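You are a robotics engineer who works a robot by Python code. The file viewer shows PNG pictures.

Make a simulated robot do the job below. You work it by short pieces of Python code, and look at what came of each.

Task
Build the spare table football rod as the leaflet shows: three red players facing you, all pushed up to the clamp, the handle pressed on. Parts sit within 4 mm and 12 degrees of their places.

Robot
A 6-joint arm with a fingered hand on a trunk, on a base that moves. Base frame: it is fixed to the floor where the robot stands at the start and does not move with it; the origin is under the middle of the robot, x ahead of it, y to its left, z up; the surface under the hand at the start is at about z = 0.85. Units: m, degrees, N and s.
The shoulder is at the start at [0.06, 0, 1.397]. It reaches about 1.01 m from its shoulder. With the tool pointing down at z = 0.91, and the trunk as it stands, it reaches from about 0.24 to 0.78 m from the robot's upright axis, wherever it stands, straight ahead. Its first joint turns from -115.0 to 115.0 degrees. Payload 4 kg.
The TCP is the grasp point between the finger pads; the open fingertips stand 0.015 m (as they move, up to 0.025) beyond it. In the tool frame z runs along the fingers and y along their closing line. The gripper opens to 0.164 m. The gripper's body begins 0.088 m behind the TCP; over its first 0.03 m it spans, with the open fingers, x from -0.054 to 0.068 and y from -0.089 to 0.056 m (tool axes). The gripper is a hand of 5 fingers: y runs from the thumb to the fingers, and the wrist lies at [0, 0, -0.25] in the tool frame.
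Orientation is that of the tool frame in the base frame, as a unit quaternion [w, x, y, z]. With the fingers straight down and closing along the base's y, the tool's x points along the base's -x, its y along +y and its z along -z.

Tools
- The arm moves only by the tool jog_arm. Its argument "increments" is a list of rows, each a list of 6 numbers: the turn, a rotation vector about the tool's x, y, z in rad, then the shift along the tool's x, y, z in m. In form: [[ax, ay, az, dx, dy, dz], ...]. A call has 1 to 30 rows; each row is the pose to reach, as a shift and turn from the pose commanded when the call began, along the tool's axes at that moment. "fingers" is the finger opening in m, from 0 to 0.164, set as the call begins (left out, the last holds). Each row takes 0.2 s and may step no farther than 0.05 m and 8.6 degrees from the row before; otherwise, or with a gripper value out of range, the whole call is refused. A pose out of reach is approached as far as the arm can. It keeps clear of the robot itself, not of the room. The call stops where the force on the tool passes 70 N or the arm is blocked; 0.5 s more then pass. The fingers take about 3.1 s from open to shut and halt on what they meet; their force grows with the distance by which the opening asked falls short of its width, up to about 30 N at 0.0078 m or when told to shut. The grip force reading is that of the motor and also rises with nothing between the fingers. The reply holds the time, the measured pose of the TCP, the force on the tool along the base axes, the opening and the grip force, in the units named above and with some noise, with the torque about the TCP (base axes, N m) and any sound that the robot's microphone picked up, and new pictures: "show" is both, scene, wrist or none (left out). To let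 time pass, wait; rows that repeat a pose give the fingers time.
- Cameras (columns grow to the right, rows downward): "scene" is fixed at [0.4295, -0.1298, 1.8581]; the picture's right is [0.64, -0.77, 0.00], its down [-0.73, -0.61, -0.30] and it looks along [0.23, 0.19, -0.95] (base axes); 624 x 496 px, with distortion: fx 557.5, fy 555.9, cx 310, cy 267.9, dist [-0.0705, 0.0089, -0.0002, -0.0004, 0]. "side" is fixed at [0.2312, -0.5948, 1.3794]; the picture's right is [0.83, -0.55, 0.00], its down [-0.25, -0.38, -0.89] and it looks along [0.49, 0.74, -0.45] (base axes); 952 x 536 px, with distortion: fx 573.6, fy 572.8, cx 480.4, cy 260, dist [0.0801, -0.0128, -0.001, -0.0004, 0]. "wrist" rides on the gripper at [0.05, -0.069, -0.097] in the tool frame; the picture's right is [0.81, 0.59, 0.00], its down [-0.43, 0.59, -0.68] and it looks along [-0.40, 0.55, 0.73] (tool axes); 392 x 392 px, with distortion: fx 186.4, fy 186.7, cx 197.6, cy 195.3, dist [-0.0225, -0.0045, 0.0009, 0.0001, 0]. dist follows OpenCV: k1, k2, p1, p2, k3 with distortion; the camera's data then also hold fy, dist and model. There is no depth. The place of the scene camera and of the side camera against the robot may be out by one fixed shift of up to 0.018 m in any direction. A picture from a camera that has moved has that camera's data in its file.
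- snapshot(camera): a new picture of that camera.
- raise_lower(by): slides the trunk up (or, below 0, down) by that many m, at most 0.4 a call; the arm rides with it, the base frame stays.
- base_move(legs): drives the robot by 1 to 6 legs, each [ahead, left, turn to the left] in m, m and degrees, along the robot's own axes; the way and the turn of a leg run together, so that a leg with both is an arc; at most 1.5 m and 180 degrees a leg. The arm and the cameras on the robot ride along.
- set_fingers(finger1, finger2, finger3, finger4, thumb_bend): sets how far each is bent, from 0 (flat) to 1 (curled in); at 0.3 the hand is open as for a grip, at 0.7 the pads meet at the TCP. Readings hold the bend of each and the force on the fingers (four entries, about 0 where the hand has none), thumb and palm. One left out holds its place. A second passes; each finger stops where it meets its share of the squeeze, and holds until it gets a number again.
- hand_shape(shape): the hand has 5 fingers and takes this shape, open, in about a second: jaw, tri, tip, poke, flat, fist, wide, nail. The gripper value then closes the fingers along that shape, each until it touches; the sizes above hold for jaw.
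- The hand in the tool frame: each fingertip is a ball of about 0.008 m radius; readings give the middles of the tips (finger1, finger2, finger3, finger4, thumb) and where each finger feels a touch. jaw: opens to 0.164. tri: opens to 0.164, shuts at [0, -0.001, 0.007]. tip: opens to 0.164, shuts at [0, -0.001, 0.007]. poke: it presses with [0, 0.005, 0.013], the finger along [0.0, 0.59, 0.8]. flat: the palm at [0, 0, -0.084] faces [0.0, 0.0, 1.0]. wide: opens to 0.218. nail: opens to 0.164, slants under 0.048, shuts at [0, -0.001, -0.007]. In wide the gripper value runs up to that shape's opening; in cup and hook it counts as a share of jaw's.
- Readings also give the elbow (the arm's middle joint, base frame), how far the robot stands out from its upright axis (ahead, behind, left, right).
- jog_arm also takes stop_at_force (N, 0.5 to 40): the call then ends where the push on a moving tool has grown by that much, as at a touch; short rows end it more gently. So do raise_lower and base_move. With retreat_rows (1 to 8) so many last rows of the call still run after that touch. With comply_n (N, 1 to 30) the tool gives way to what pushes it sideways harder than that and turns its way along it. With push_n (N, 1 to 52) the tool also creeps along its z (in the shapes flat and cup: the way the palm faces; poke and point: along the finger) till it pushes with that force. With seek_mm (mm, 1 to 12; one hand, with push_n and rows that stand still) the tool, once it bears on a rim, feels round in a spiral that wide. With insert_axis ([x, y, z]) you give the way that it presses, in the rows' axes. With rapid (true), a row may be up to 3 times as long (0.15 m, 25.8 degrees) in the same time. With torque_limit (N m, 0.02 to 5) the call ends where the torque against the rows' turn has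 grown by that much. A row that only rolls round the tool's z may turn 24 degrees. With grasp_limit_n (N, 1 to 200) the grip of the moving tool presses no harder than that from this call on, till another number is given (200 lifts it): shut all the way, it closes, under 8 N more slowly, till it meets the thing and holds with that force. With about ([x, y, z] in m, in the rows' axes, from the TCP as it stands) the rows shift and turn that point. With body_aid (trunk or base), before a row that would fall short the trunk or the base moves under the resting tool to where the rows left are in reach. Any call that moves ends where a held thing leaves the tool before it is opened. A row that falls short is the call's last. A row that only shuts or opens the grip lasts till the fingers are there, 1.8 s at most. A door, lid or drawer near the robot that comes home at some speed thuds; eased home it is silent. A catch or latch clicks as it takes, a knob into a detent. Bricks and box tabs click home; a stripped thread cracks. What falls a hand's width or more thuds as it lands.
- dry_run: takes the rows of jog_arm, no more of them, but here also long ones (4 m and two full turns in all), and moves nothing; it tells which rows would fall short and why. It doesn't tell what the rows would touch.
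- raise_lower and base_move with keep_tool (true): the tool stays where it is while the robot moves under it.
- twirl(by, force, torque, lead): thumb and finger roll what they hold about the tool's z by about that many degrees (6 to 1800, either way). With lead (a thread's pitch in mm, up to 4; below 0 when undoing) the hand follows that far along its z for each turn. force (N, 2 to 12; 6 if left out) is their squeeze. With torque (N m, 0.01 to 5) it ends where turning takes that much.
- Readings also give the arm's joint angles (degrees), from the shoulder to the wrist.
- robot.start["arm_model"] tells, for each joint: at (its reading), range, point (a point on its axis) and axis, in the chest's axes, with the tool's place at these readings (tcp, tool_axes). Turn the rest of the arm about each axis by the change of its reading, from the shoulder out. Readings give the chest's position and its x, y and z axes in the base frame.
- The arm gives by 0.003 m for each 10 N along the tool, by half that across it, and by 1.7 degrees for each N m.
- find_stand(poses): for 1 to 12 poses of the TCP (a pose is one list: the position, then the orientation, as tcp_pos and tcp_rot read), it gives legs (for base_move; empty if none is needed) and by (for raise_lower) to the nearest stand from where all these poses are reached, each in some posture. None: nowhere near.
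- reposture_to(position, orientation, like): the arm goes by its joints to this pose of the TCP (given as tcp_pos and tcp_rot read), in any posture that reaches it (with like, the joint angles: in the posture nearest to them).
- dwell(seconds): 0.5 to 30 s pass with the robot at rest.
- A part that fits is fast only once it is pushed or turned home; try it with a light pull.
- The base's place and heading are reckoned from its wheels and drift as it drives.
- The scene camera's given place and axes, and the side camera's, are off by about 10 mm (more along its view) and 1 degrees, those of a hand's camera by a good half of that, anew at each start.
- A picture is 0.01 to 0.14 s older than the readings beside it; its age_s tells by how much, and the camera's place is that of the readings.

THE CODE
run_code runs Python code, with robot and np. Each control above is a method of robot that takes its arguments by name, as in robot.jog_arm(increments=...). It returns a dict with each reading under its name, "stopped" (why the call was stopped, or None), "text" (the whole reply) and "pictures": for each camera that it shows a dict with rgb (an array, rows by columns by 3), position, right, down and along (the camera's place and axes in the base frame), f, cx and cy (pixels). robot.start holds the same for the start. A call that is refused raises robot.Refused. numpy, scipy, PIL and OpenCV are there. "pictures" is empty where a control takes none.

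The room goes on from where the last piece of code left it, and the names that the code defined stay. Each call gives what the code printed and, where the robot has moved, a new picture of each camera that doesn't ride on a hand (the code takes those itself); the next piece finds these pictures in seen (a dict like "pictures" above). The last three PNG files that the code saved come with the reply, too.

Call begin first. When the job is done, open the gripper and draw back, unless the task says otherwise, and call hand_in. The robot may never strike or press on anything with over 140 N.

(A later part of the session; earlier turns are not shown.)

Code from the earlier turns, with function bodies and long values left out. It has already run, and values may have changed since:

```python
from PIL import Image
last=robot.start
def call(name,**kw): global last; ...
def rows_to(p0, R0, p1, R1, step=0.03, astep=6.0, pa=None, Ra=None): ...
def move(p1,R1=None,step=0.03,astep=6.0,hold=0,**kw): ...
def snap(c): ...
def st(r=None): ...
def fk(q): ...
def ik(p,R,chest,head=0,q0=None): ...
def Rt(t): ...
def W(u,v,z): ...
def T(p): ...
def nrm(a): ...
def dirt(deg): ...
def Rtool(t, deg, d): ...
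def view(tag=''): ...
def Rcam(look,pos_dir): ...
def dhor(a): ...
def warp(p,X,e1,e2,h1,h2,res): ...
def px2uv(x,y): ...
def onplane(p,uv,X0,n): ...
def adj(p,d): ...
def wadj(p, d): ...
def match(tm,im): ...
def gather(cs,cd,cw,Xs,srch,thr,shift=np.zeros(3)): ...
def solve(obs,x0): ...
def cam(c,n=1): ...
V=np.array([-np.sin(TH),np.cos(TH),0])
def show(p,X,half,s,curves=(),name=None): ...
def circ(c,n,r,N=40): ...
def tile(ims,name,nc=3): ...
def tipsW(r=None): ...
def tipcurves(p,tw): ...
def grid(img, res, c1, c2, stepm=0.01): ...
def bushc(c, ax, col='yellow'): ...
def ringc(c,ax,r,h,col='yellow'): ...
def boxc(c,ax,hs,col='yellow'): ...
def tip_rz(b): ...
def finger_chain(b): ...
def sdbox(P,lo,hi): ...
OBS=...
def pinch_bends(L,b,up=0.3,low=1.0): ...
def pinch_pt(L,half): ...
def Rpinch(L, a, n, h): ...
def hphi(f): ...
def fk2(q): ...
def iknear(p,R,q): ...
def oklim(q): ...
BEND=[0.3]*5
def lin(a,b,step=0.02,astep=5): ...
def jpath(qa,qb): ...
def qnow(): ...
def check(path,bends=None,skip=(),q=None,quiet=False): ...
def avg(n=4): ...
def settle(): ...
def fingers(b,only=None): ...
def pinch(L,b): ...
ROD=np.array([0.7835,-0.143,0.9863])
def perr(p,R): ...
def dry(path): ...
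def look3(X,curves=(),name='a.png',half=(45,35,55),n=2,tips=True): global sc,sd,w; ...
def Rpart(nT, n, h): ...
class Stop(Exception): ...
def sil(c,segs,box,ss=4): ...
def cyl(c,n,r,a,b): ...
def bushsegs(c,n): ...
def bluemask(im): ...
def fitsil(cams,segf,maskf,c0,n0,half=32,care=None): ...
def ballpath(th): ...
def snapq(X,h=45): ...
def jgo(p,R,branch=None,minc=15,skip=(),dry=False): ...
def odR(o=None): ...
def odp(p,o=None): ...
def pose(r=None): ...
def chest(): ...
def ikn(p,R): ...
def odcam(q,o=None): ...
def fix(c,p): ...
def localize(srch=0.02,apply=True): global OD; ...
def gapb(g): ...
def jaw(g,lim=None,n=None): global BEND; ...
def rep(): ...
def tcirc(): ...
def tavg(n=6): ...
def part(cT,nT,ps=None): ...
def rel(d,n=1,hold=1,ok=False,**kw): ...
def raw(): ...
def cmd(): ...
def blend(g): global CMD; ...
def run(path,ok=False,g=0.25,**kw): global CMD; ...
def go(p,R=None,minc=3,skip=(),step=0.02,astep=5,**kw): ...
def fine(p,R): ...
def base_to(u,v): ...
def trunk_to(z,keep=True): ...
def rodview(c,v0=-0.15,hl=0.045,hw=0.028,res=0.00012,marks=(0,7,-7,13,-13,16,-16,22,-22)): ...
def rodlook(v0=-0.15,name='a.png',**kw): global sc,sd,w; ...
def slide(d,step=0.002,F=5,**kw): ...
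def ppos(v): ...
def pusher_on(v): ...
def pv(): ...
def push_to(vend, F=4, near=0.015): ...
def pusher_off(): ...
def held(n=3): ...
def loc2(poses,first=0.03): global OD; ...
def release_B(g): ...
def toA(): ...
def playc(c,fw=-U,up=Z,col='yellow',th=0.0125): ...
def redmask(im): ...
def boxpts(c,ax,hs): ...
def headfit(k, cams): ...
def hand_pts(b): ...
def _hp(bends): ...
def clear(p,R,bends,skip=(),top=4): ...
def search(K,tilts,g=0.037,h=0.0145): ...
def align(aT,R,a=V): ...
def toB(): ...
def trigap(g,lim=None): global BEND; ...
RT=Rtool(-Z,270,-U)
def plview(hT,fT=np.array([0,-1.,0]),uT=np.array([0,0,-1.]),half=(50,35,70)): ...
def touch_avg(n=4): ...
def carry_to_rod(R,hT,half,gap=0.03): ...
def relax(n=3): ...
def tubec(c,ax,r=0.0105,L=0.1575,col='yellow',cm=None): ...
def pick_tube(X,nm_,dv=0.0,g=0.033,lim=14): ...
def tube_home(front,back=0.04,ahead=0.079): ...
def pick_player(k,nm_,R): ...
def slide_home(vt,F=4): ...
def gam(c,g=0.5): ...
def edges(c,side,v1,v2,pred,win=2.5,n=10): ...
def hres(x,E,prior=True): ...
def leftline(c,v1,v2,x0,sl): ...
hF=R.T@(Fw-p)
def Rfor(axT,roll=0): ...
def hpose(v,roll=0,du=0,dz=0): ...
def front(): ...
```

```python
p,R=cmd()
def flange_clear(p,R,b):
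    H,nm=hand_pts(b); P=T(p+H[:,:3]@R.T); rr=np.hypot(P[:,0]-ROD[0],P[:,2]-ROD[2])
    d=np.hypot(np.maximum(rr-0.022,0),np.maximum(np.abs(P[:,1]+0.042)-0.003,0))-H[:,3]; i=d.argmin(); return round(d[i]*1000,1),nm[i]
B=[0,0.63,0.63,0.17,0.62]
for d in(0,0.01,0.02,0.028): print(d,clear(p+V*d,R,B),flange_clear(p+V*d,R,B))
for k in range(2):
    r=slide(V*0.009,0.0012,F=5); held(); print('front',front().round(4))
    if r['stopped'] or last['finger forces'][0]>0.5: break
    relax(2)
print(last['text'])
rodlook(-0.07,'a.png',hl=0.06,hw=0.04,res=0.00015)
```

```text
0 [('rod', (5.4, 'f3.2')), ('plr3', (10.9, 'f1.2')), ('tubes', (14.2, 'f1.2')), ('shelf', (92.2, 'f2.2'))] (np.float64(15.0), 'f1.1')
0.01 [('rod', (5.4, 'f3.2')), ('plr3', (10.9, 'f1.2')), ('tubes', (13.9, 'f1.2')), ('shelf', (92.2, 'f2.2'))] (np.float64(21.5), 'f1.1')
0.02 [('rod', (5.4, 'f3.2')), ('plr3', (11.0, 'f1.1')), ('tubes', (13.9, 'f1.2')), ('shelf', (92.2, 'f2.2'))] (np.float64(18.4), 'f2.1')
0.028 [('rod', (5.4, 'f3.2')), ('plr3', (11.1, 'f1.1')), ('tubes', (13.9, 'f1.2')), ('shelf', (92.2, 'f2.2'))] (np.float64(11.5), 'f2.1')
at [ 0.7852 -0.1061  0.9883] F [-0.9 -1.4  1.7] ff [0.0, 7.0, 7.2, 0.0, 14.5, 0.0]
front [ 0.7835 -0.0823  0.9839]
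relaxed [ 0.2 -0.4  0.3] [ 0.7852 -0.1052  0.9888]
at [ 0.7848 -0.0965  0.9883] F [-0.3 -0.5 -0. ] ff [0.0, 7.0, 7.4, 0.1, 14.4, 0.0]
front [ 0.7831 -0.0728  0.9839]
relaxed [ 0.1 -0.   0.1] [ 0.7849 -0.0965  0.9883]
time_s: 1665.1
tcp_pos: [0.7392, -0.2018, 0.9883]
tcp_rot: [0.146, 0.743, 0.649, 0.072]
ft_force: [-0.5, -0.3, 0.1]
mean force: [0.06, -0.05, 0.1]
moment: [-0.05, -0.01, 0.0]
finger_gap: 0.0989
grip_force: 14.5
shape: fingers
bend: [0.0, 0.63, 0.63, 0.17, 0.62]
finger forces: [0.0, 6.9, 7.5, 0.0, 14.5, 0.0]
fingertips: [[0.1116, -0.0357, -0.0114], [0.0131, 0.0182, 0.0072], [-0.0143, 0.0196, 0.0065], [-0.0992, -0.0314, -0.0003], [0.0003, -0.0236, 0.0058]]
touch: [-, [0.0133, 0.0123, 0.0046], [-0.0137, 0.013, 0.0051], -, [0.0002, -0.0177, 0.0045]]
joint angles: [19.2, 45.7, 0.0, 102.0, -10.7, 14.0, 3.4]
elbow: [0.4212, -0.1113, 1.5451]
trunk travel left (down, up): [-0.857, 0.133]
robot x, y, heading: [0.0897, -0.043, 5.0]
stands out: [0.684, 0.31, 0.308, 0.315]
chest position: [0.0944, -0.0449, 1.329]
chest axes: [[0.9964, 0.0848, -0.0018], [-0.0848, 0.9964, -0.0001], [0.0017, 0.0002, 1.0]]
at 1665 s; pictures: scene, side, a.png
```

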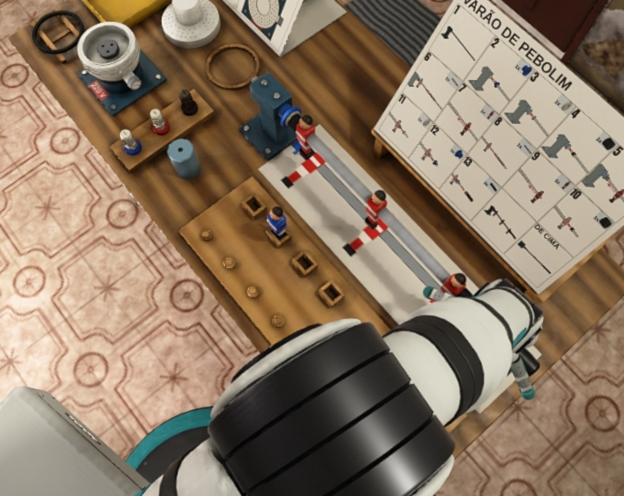

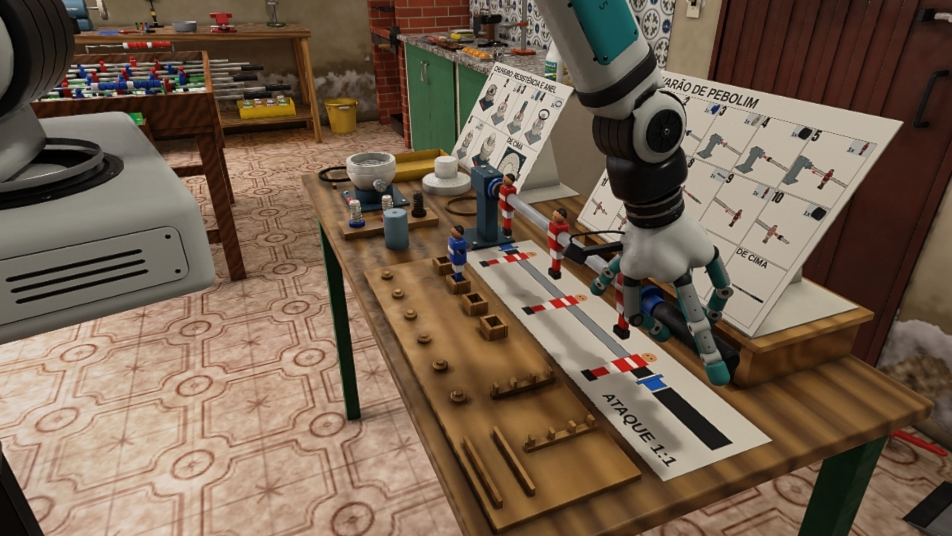

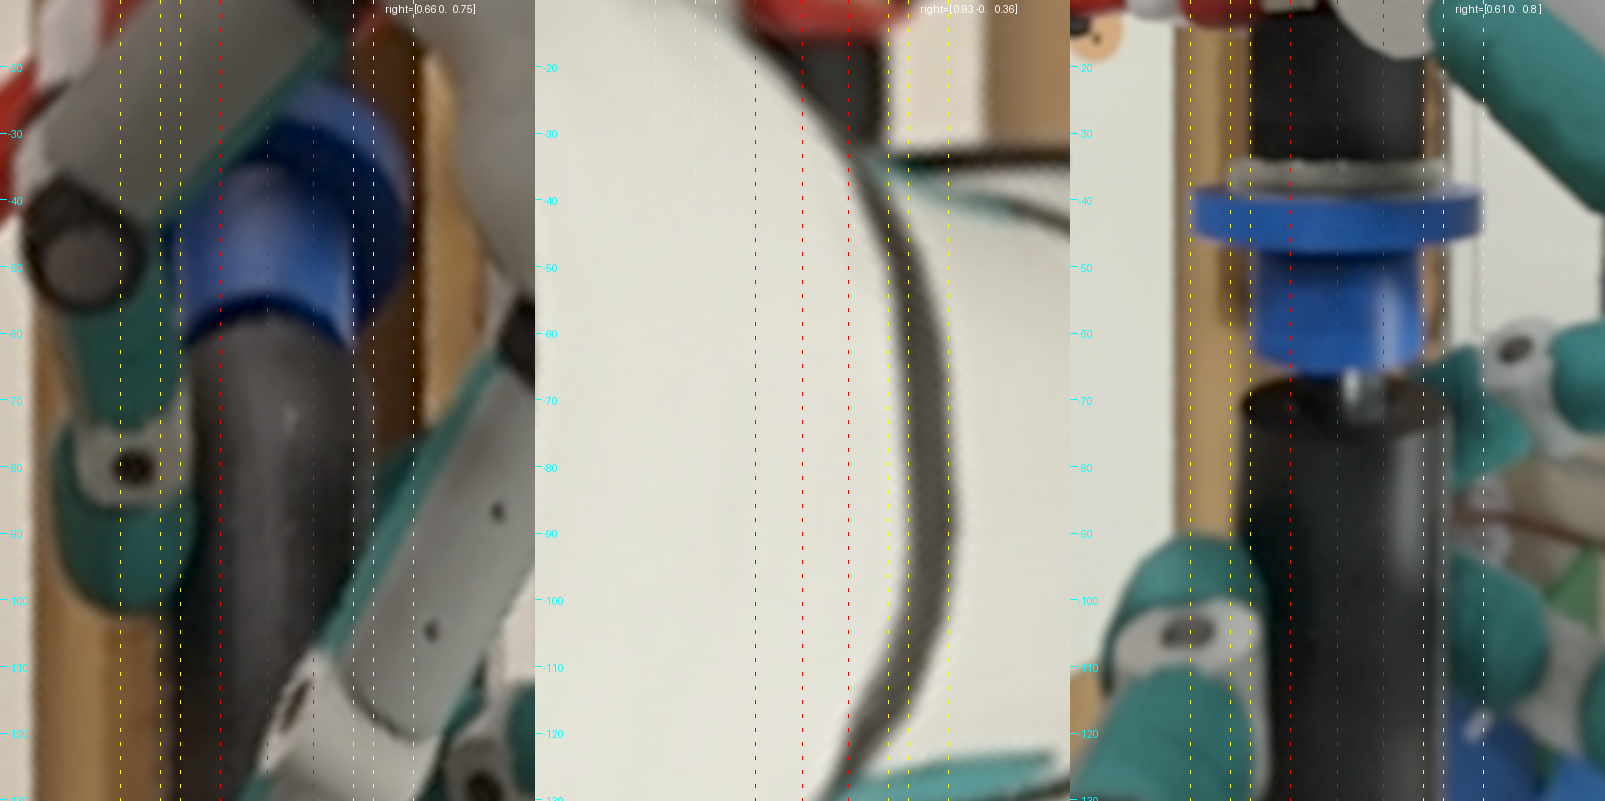

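```python
for k in range(5):
    r=slide(V*0.002,0.0007,F=6); print('front',front().round(4),'cmd',T(cmd()[0]+cmd()[1]@hF).round(4),[l for l in r['text'].split('\n') if 'sound' in l.lower() or 'heard' in l.lower()])
    if r['stopped'] or T(last['mean force'])[1]<-5: break
print(r['text'])
rodlook(-0.07,'a.png',hl=0.06,hw=0.04,res=0.00015)
```

```text
at [ 0.7847 -0.0945  0.9895] F [ 0.7 -0.5  0.1] ff [0.1, 7.2, 7.9, 0.1, 14.2, 0.1]
front [ 0.783  -0.0708  0.9851] cmd [ 0.7835 -0.0711  0.9842] []
at [ 0.7859 -0.0932  0.9884] F [-0.3 -0.7 -0.2] ff [0.0, 7.1, 7.5, 0.0, 14.5, 0.1]
front [ 0.7842 -0.0694  0.984 ] cmd [ 0.7835 -0.0691  0.9842] []
at [ 0.7839 -0.0912  0.9893] F [-0.5 -0.2 -0.5] ff [0.0, 7.1, 7.6, 0.0, 14.6, 0.0]
front [ 0.7822 -0.0675  0.9849] cmd [ 0.7835 -0.0671  0.9842] []
at [ 0.7842 -0.0891  0.9883] F [ 1.2 -3.6 -1. ] ff [0.1, 7.2, 8.0, 0.0, 14.2, 0.0]
front [ 0.7825 -0.0654  0.9839] cmd [ 0.7835 -0.0651  0.9842] []
at [ 0.7845 -0.0889  0.9883] F [ 0.8 -8.9 -0.2] ff [0.1, 7.3, 8.0, 0.0, 14.8, 0.0]
front [ 0.7828 -0.0652  0.9839] cmd [ 0.7835 -0.0631  0.9842] ['heard: snap']
time_s: 1671.6
tcp_pos: [0.7398, -0.1943, 0.9884]
tcp_rot: [0.145, 0.743, 0.649, 0.071]
ft_force: [0.2, -9.0, -0.5]
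moment: [-0.11, 0.01, 0.09]
finger_gap: 0.0989
grip_force: 14.6
shape: fingers
bend: [0.0, 0.63, 0.62, 0.17, 0.62]
finger forces: [0.0, 7.2, 8.0, 0.0, 14.6, 0.0]
fingertips: [[0.1116, -0.0357, -0.0114], [0.0122, 0.018, 0.0075], [-0.0146, 0.0187, 0.0061], [-0.0992, -0.0314, -0.0003], [0.0003, -0.0236, 0.0058]]
touch: [-, [0.0127, 0.0127, 0.0051], [-0.0156, 0.0124, 0.0057], -, [0.0005, -0.018, 0.0038]]
joint angles: [18.3, 45.6, 0.0, 102.2, -12.5, 14.0, 5.9]
elbow: [0.4241, -0.1044, 1.5443]
joints allow a turn about the tool's z of: [170.0, -180.0]
trunk travel left (down, up): [-0.857, 0.133]
robot x, y, heading: [0.0897, -0.043, 4.9]
stands out: [0.685, 0.31, 0.308, 0.308]
chest position: [0.095, -0.0463, 1.329]
chest axes: [[0.9964, 0.0845, -0.0017], [-0.0845, 0.9964, 0.0009], [0.0017, -0.0007, 1.0]]
heard: snap
at 1672 s; pictures: scene, side, a.png
```

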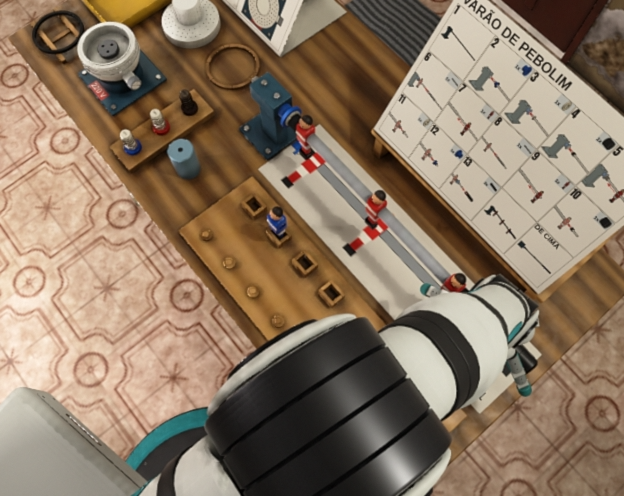

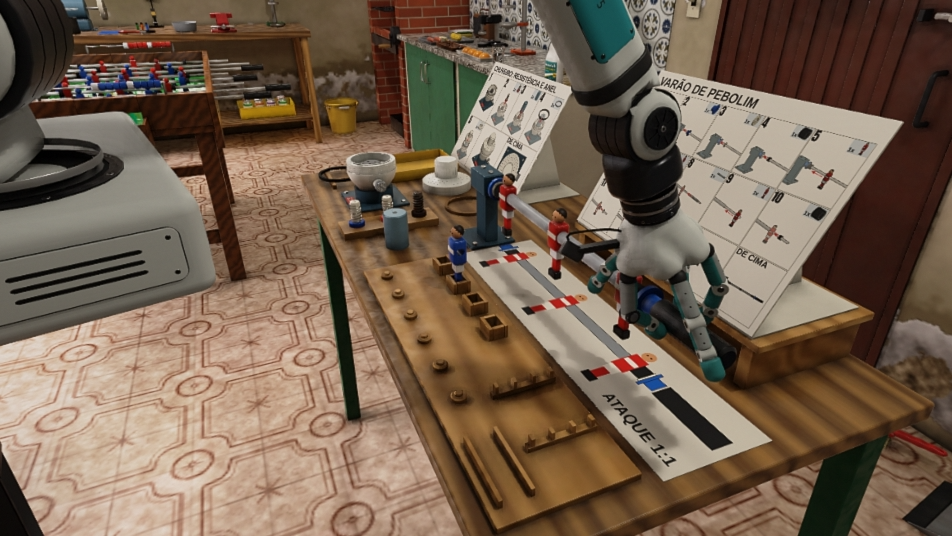

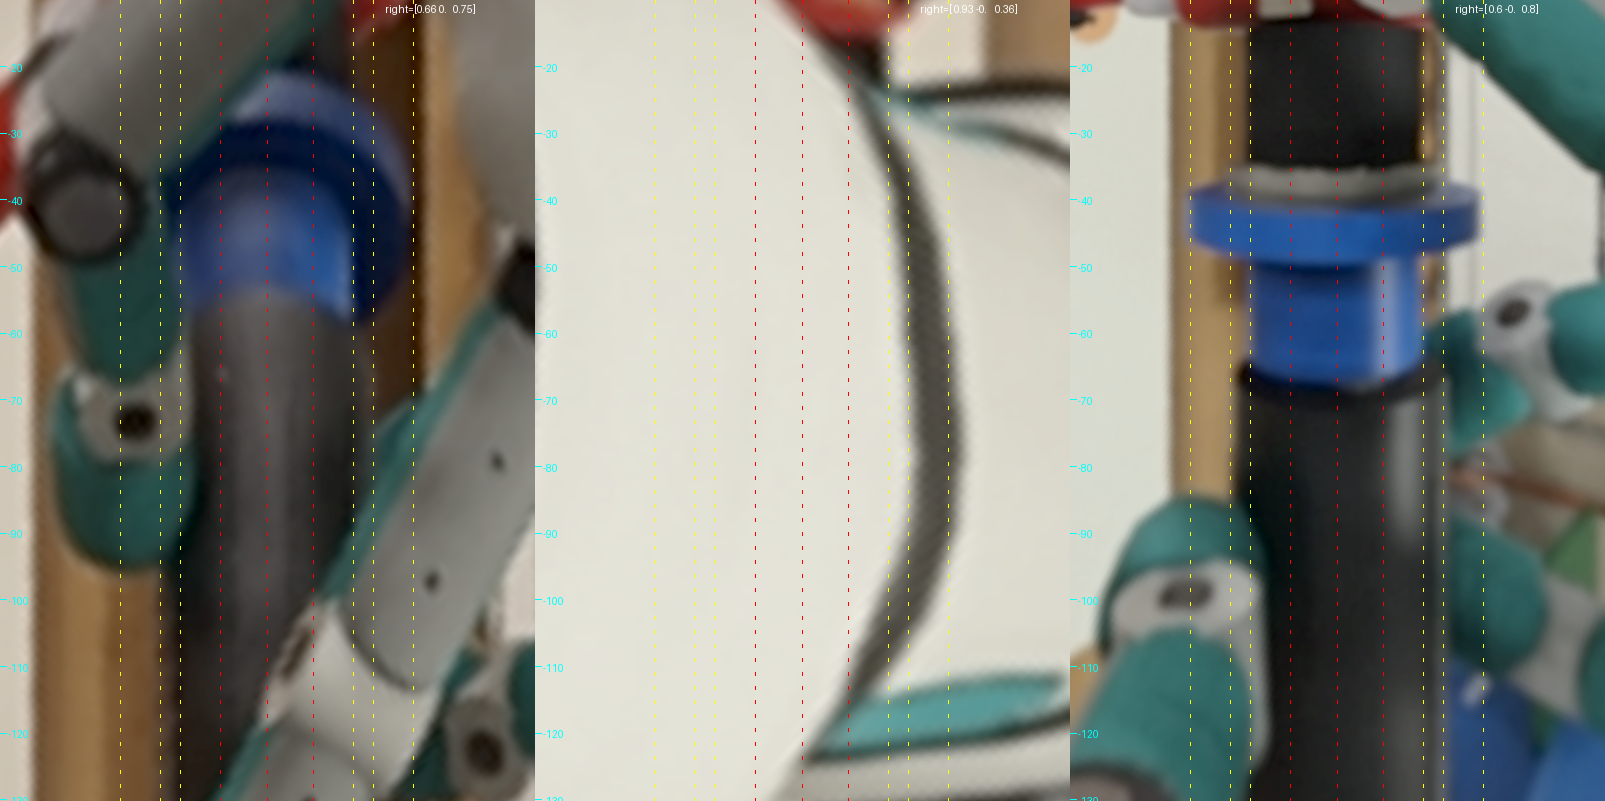

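```python
def heard(r): return [l for l in r['text'].split('\n') if 'heard' in l.lower()]
r=slide(-V*0.003,0.001,F=20); print(heard(r))
for k in range(6):
    r=slide(-V*0.0006,0.0006,F=6); print('front',front().round(4),'cmd',T(cmd()[0]+cmd()[1]@hF).round(4),heard(r))
    if r['stopped'] or T(last['mean force'])[1]>3: break
call('dwell',seconds=1.5); print(T(last['mean force']),heard(last))
rodlook(-0.07,'a.png',hl=0.06,hw=0.04,res=0.00015)
F=T(last['mean force'])[1]; slide(V*F*0.0003,0.0006,F=8)
```

```text
at [ 0.7857 -0.0908  0.9879] F [ 1.3 -4.5 -0.2] ff [0.1, 7.7, 7.9, 0.1, 14.4, 0.0]
[]
at [ 0.7857 -0.0909  0.9878] F [-0.  -3.  -0.3] ff [0.0, 7.4, 7.4, 0.0, 14.8, 0.0]
front [ 0.7839 -0.0671  0.9834] cmd [ 0.7835 -0.0667  0.9842] []
at [ 0.7856 -0.0911  0.9878] F [ 0.9 -1.6 -0.4] ff [0.0, 7.8, 7.6, 0.0, 14.4, 0.1]
front [ 0.7838 -0.0673  0.9834] cmd [ 0.7835 -0.0673  0.9842] []
at [ 0.7855 -0.0912  0.9878] F [ 0.9 -0.7  0.1] ff [0.0, 7.7, 7.6, 0.1, 13.9, 0.1]
front [ 0.7838 -0.0675  0.9834] cmd [ 0.7835 -0.0679  0.9842] []
at [ 0.7855 -0.0922  0.9894] F [ 0.7  2.  -0.1] ff [0.0, 7.4, 7.3, 0.0, 14.7, 0.0]
front [ 0.7838 -0.0685  0.985 ] cmd [ 0.7835 -0.0685  0.9842] []
at [ 0.7856 -0.0922  0.9895] F [-0.7  2.4 -0.6] ff [0.0, 7.4, 7.4, 0.0, 15.1, 0.0]
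front [ 0.7839 -0.0684  0.9851] cmd [ 0.7835 -0.0691  0.9842] []
at [ 0.7856 -0.0924  0.9897] F [-0.1  3.  -2.6] ff [0.0, 7.6, 7.5, 0.0, 15.1, 0.0]
front [ 0.7839 -0.0687  0.9853] cmd [ 0.7835 -0.0697  0.9842] []
[ 0.5305  3.2627 -2.45  ] []
at [ 0.7855 -0.0922  0.9895] F [ 0.9  0.2 -0.2] ff [0.0, 7.6, 7.7, 0.0, 14.4, 0.0]
at 1683 s; pictures: scene, side, a.png
```

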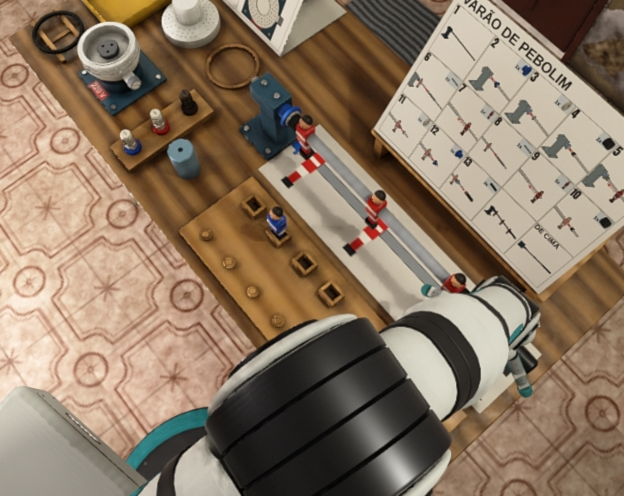

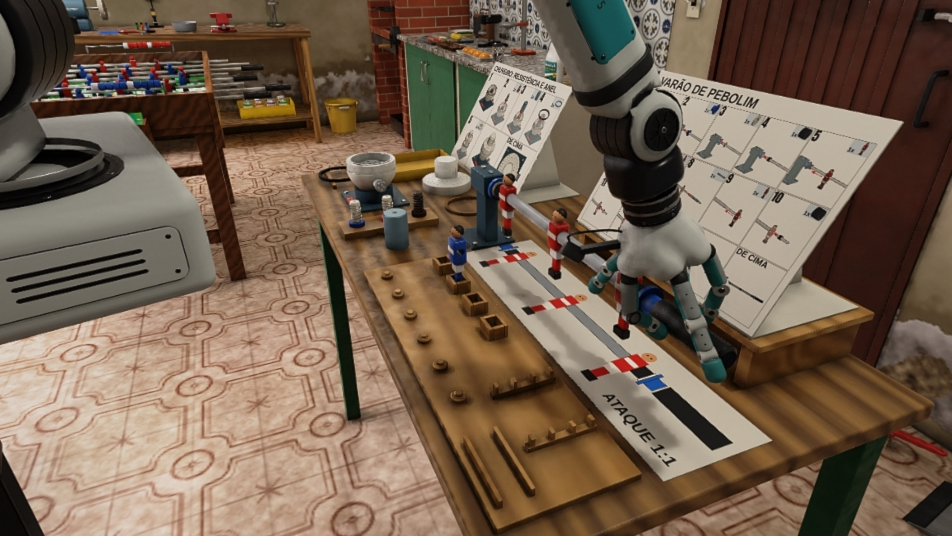

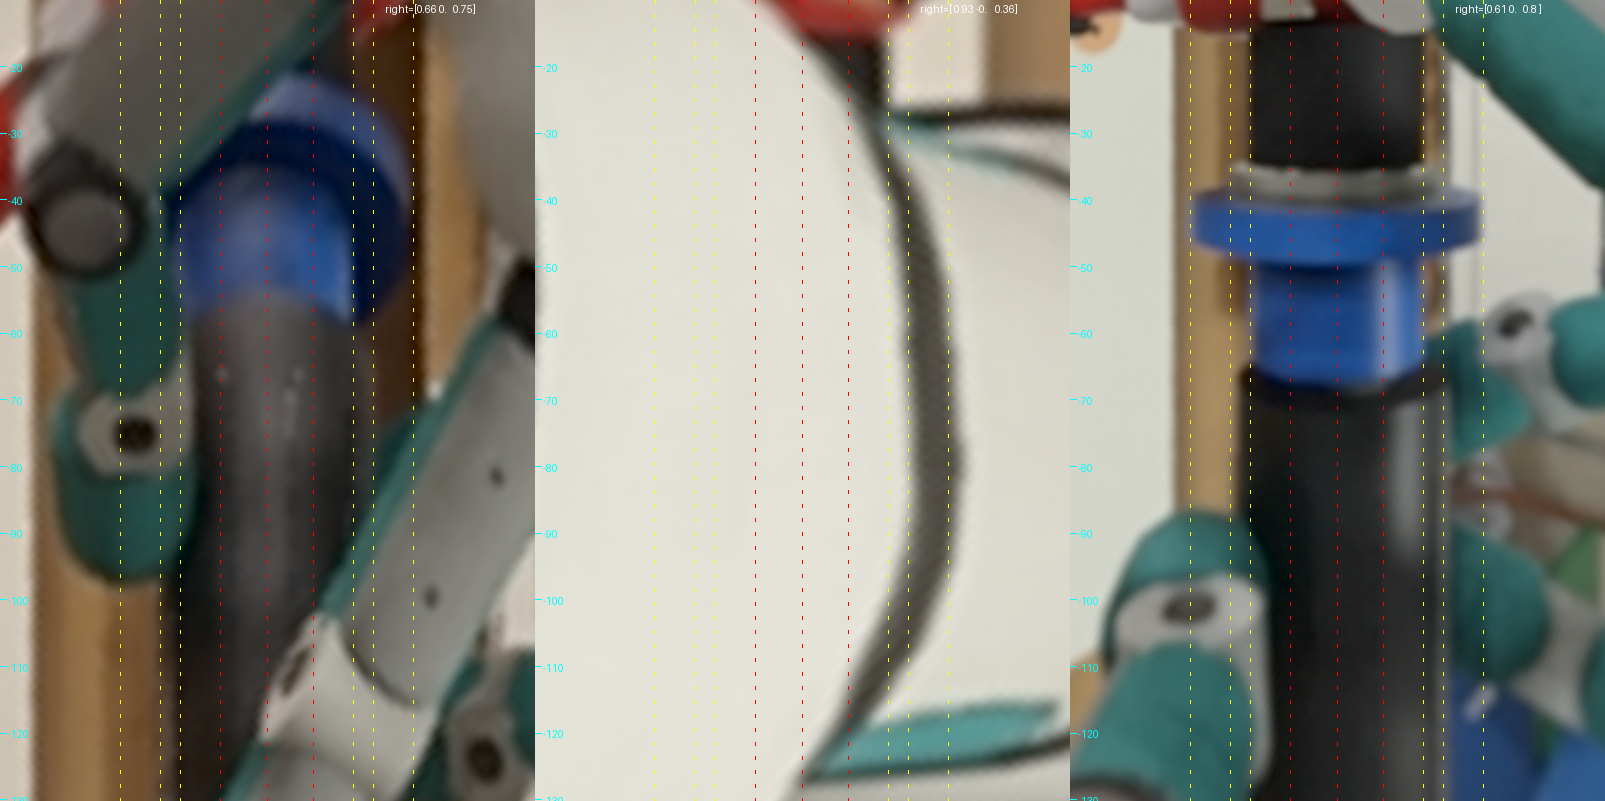

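```python
for k in range(7):
    r=slide(V*0.001,0.0005,F=8); print('front',front().round(4),'cmd',T(cmd()[0]+cmd()[1]@hF).round(4),heard(r))
    if r['stopped'] or T(last['mean force'])[1]<-11.5: break
rodlook(-0.07,'a.png',hl=0.06,hw=0.04,res=0.00015)
for k in range(4):
    F=T(last['mean force'])[1]
    if F>-1.5: break
    slide(V*F*0.00028,0.001,F=30)
relax(2)
```

```text
at [ 0.7856 -0.0919  0.9894] F [ 0.1 -1.9  0.2] ff [0.0, 7.3, 7.4, 0.0, 14.7, 0.1]
front [ 0.7839 -0.0682  0.985 ] cmd [ 0.7835 -0.0677  0.9842] []
at [ 0.7857 -0.0918  0.9894] F [-0.2 -2.1 -0.3] ff [0.0, 7.0, 7.3, 0.0, 14.9, 0.0]
front [ 0.784 -0.068  0.985] cmd [ 0.7835 -0.0667  0.9842] []
at [ 0.7856 -0.0916  0.9896] F [ 1.2 -3.3 -2.3] ff [0.1, 7.3, 8.0, 0.0, 14.7, 0.0]
front [ 0.7839 -0.0679  0.9852] cmd [ 0.7835 -0.0657  0.9842] []
at [ 0.7838 -0.0905  0.9885] F [ 0.7 -5.7 -2.2] ff [0.1, 7.1, 7.7, 0.0, 15.3, 0.0]
front [ 0.7821 -0.0668  0.9841] cmd [ 0.7835 -0.0647  0.9842] []
at [ 0.7837 -0.0902  0.9885] F [ 1.6 -7.2 -2.2] ff [0.1, 7.4, 7.9, 0.1, 14.7, 0.0]
front [ 0.7819 -0.0665  0.9841] cmd [ 0.7835 -0.0637  0.9842] []
at [ 0.7838 -0.09    0.9885] F [ 0.3 -8.1 -1.9] ff [0.0, 7.2, 7.8, 0.1, 15.2, 0.0]
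front [ 0.782  -0.0663  0.9841] cmd [ 0.7835 -0.0627  0.9842] []
at [ 0.7851 -0.0888  0.9885] F [  1.8 -11.1  -2.2] ff [0.1, 7.4, 8.0, 0.0, 14.4, 0.0]
front [ 0.7834 -0.0651  0.9841] cmd [ 0.7835 -0.0617  0.9842] []
at [ 0.7852 -0.0893  0.9884] F [ 0.2 -6.6 -2.2] ff [0.0, 7.0, 7.3, 0.0, 14.8, 0.0]
at [ 0.7848 -0.0914  0.9897] F [ 0.6 -3.6 -2. ] ff [0.0, 7.7, 7.7, 0.0, 14.6, 0.0]
at [ 0.7849 -0.0917  0.9895] F [ 1.  -1.8 -0.5] ff [0.0, 7.6, 7.4, 0.0, 14.2, 0.0]
at [ 0.7849 -0.0917  0.9895] F [ 1.2 -1.5 -0.2] ff [0.0, 7.7, 7.5, 0.1, 14.0, 0.0]
relaxed [-0.3  0.4 -0.3] [ 0.7859 -0.0913  0.9884]
at 1699 s; pictures: scene, side, a.png
```

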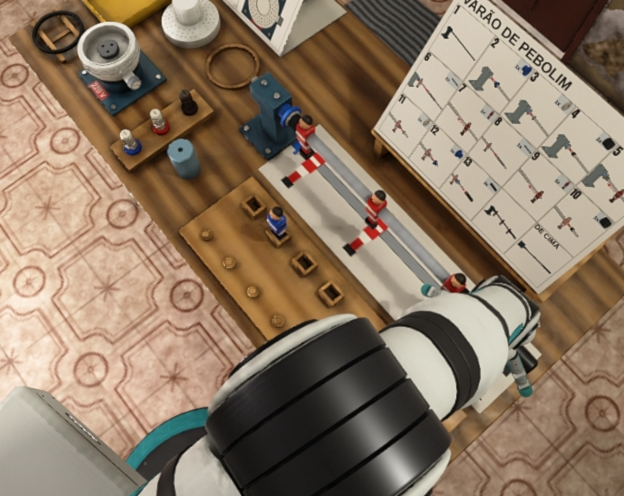

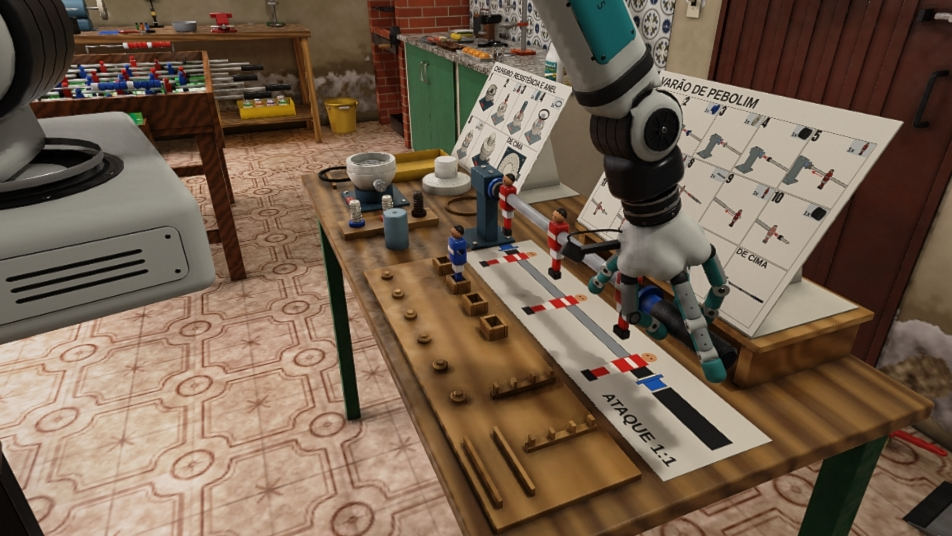

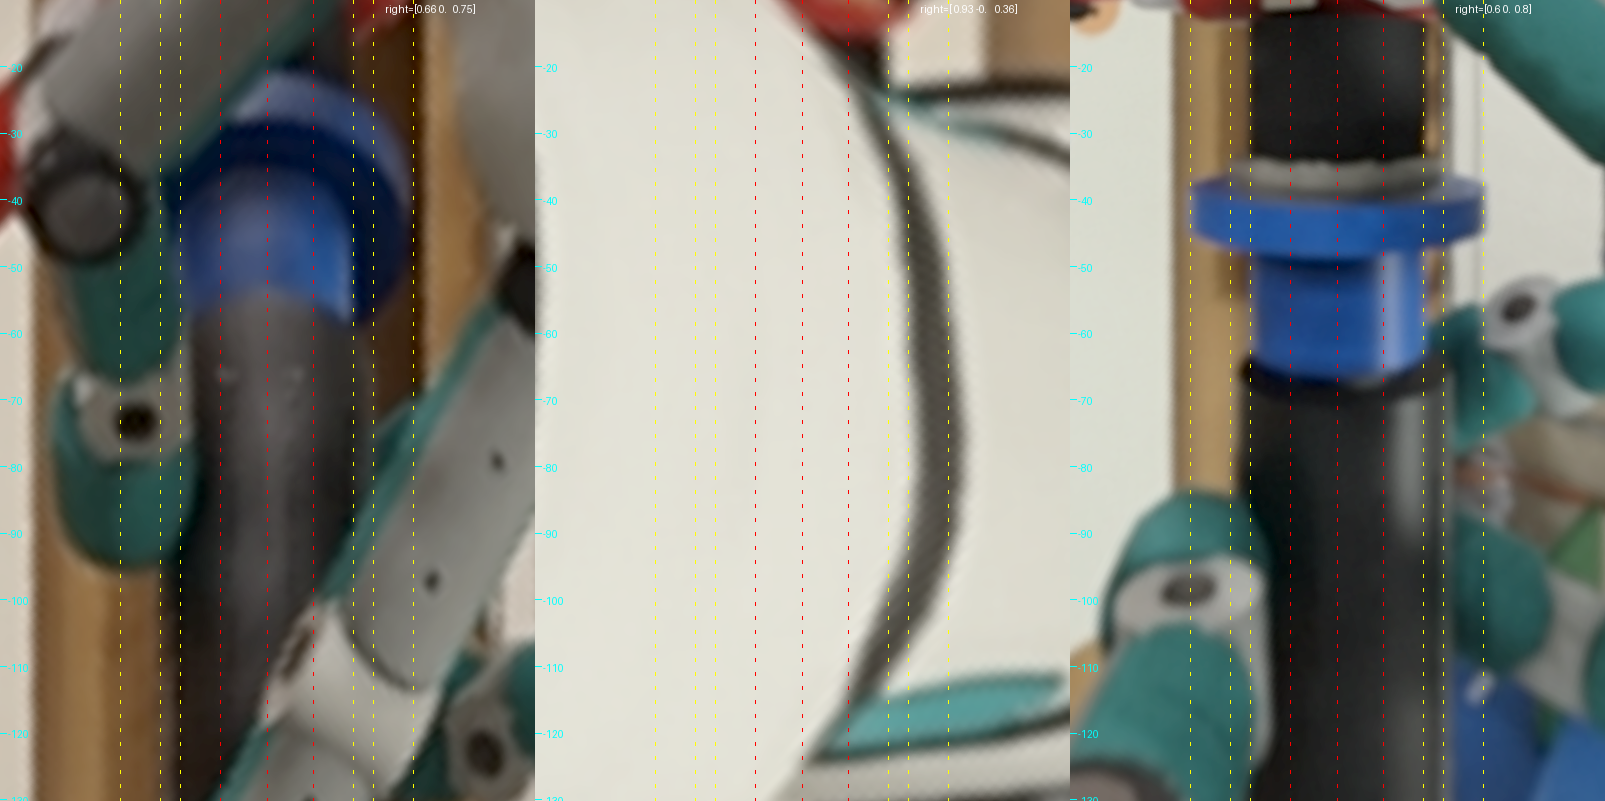

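```python
p,R=cmd(); B=[0,0.56,0.56,0.10,0.55]
print(clear(p,R,B),flange_clear(p,R,B))
d=-R[:,2]
for s in(0.01,0.02,0.04,0.06,0.09): q=p+d*s-V*s*0.25; print(s,clear(q,R,B),flange_clear(q,R,B))
fingers(B,only=[1,2,3,4]); call('dwell',seconds=0.5); print(last['bend'],last['finger forces'],T(last['mean force'])); print(((T(tipsW())-ROD*np.array([1,0,1]))*1000).round(1))
```

```text
[('plr3', (10.8, 'f1.1')), ('tubes', (13.7, 'f1.2')), ('rod', (17.1, 'f3.2')), ('shelf', (84.0, 'f2.2'))] (np.float64(16.0), 'f2.1')
0.01 [('plr3', (13.9, 'f1.1')), ('rod', (16.7, 'f2.2')), ('tubes', (16.8, 'f1.2')), ('shelf', (92.0, 'f2.2'))] (np.float64(18.8), 'f2.2')
0.02 [('plr3', (16.9, 'f1.1')), ('rod', (19.0, 'f2.2')), ('tubes', (19.9, 'f1.2')), ('shelf', (100.3, 'f2.2'))] (np.float64(21.8), 'f2.2')
0.04 [('plr3', (23.0, 'f1.2')), ('rod', (30.1, 'f2.2')), ('tubes', (31.2, 'f1.2')), ('shelf', (117.7, 'f2.2'))] (np.float64(30.7), 'f2.2')
0.06 [('plr3', (29.6, 'f1.2')), ('rod', (45.8, 'f2.2')), ('tubes', (47.5, 'f1.2')), ('shelf', (135.7, 'f2.2'))] (np.float64(44.0), 'f2.2')
0.09 [('plr3', (49.5, 'f1.2')), ('rod', (72.5, 'f2.2')), ('tubes', (74.9, 'f1.2')), ('leaf', (160.6, 'f2.2'))] (np.float64(68.7), 'f2.2')
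[0.0, 0.56, 0.56, 0.1, 0.55] [0.0, 0.0, 0.0, 0.0, 0.0, 0.0] [-0.3237 -0.0095 -0.01  ]
[[ -32.9   20.4   -7.4]
 [  32.6  -71.3    2.6]
 [  31.2 -112.9    6. ]
 [ -36.5 -199.6    9.2]
 [ -31.4  -93.   -16.3]]
at 1703 s; pictures: scene, side
```

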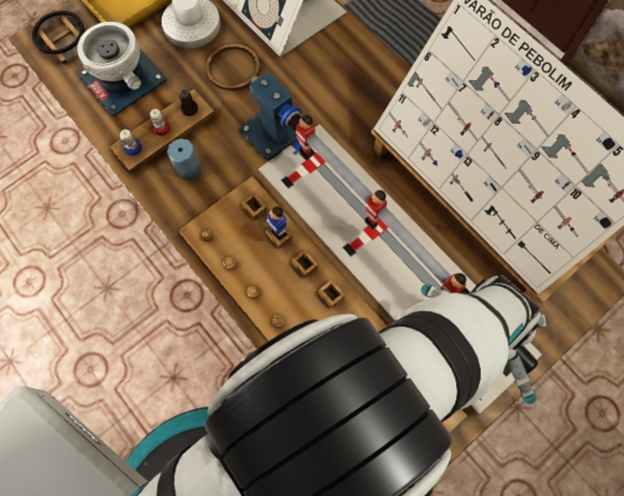

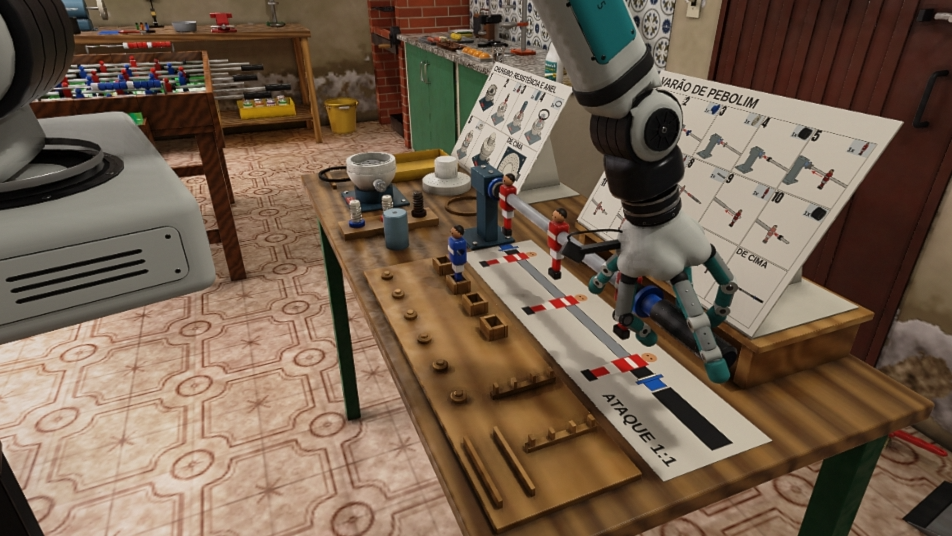

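```python
p,R=cmd(); d=-R[:,2]
go(p+d*0.10-V*0.025,R,step=0.005,stop_at_force=3)
OBS['handle']=OBS['tubes'] if False else OBS.get('handle',None)
if OBS['handle'] is None: OBS.pop('handle')
jgo(W(0.56,-0.30,1.14),RT,0)
sd=cam('side',4); sc=cam('scene',4)
Image.fromarray(sc['rgb']).crop((230,50,600,430)).resize((1295,1330),Image.BICUBIC).save('b.png')
Image.fromarray(sd['rgb']).crop((420,140,800,480)).resize((1330,1190),Image.BICUBIC).save('c.png')
tile([rodview(sc,v0,hl=0.11,hw=0.04,res=0.0002) for v0 in(-0.085,0.135,0.345)],'a.png')
```

```text
jgo 11 [ 50.  21. 114.   0.  45. -37.] ((71.2, 'f1.2'), 'plr3')
at 1712 s; pictures: scene, side, b.png, c.png, a.png
```

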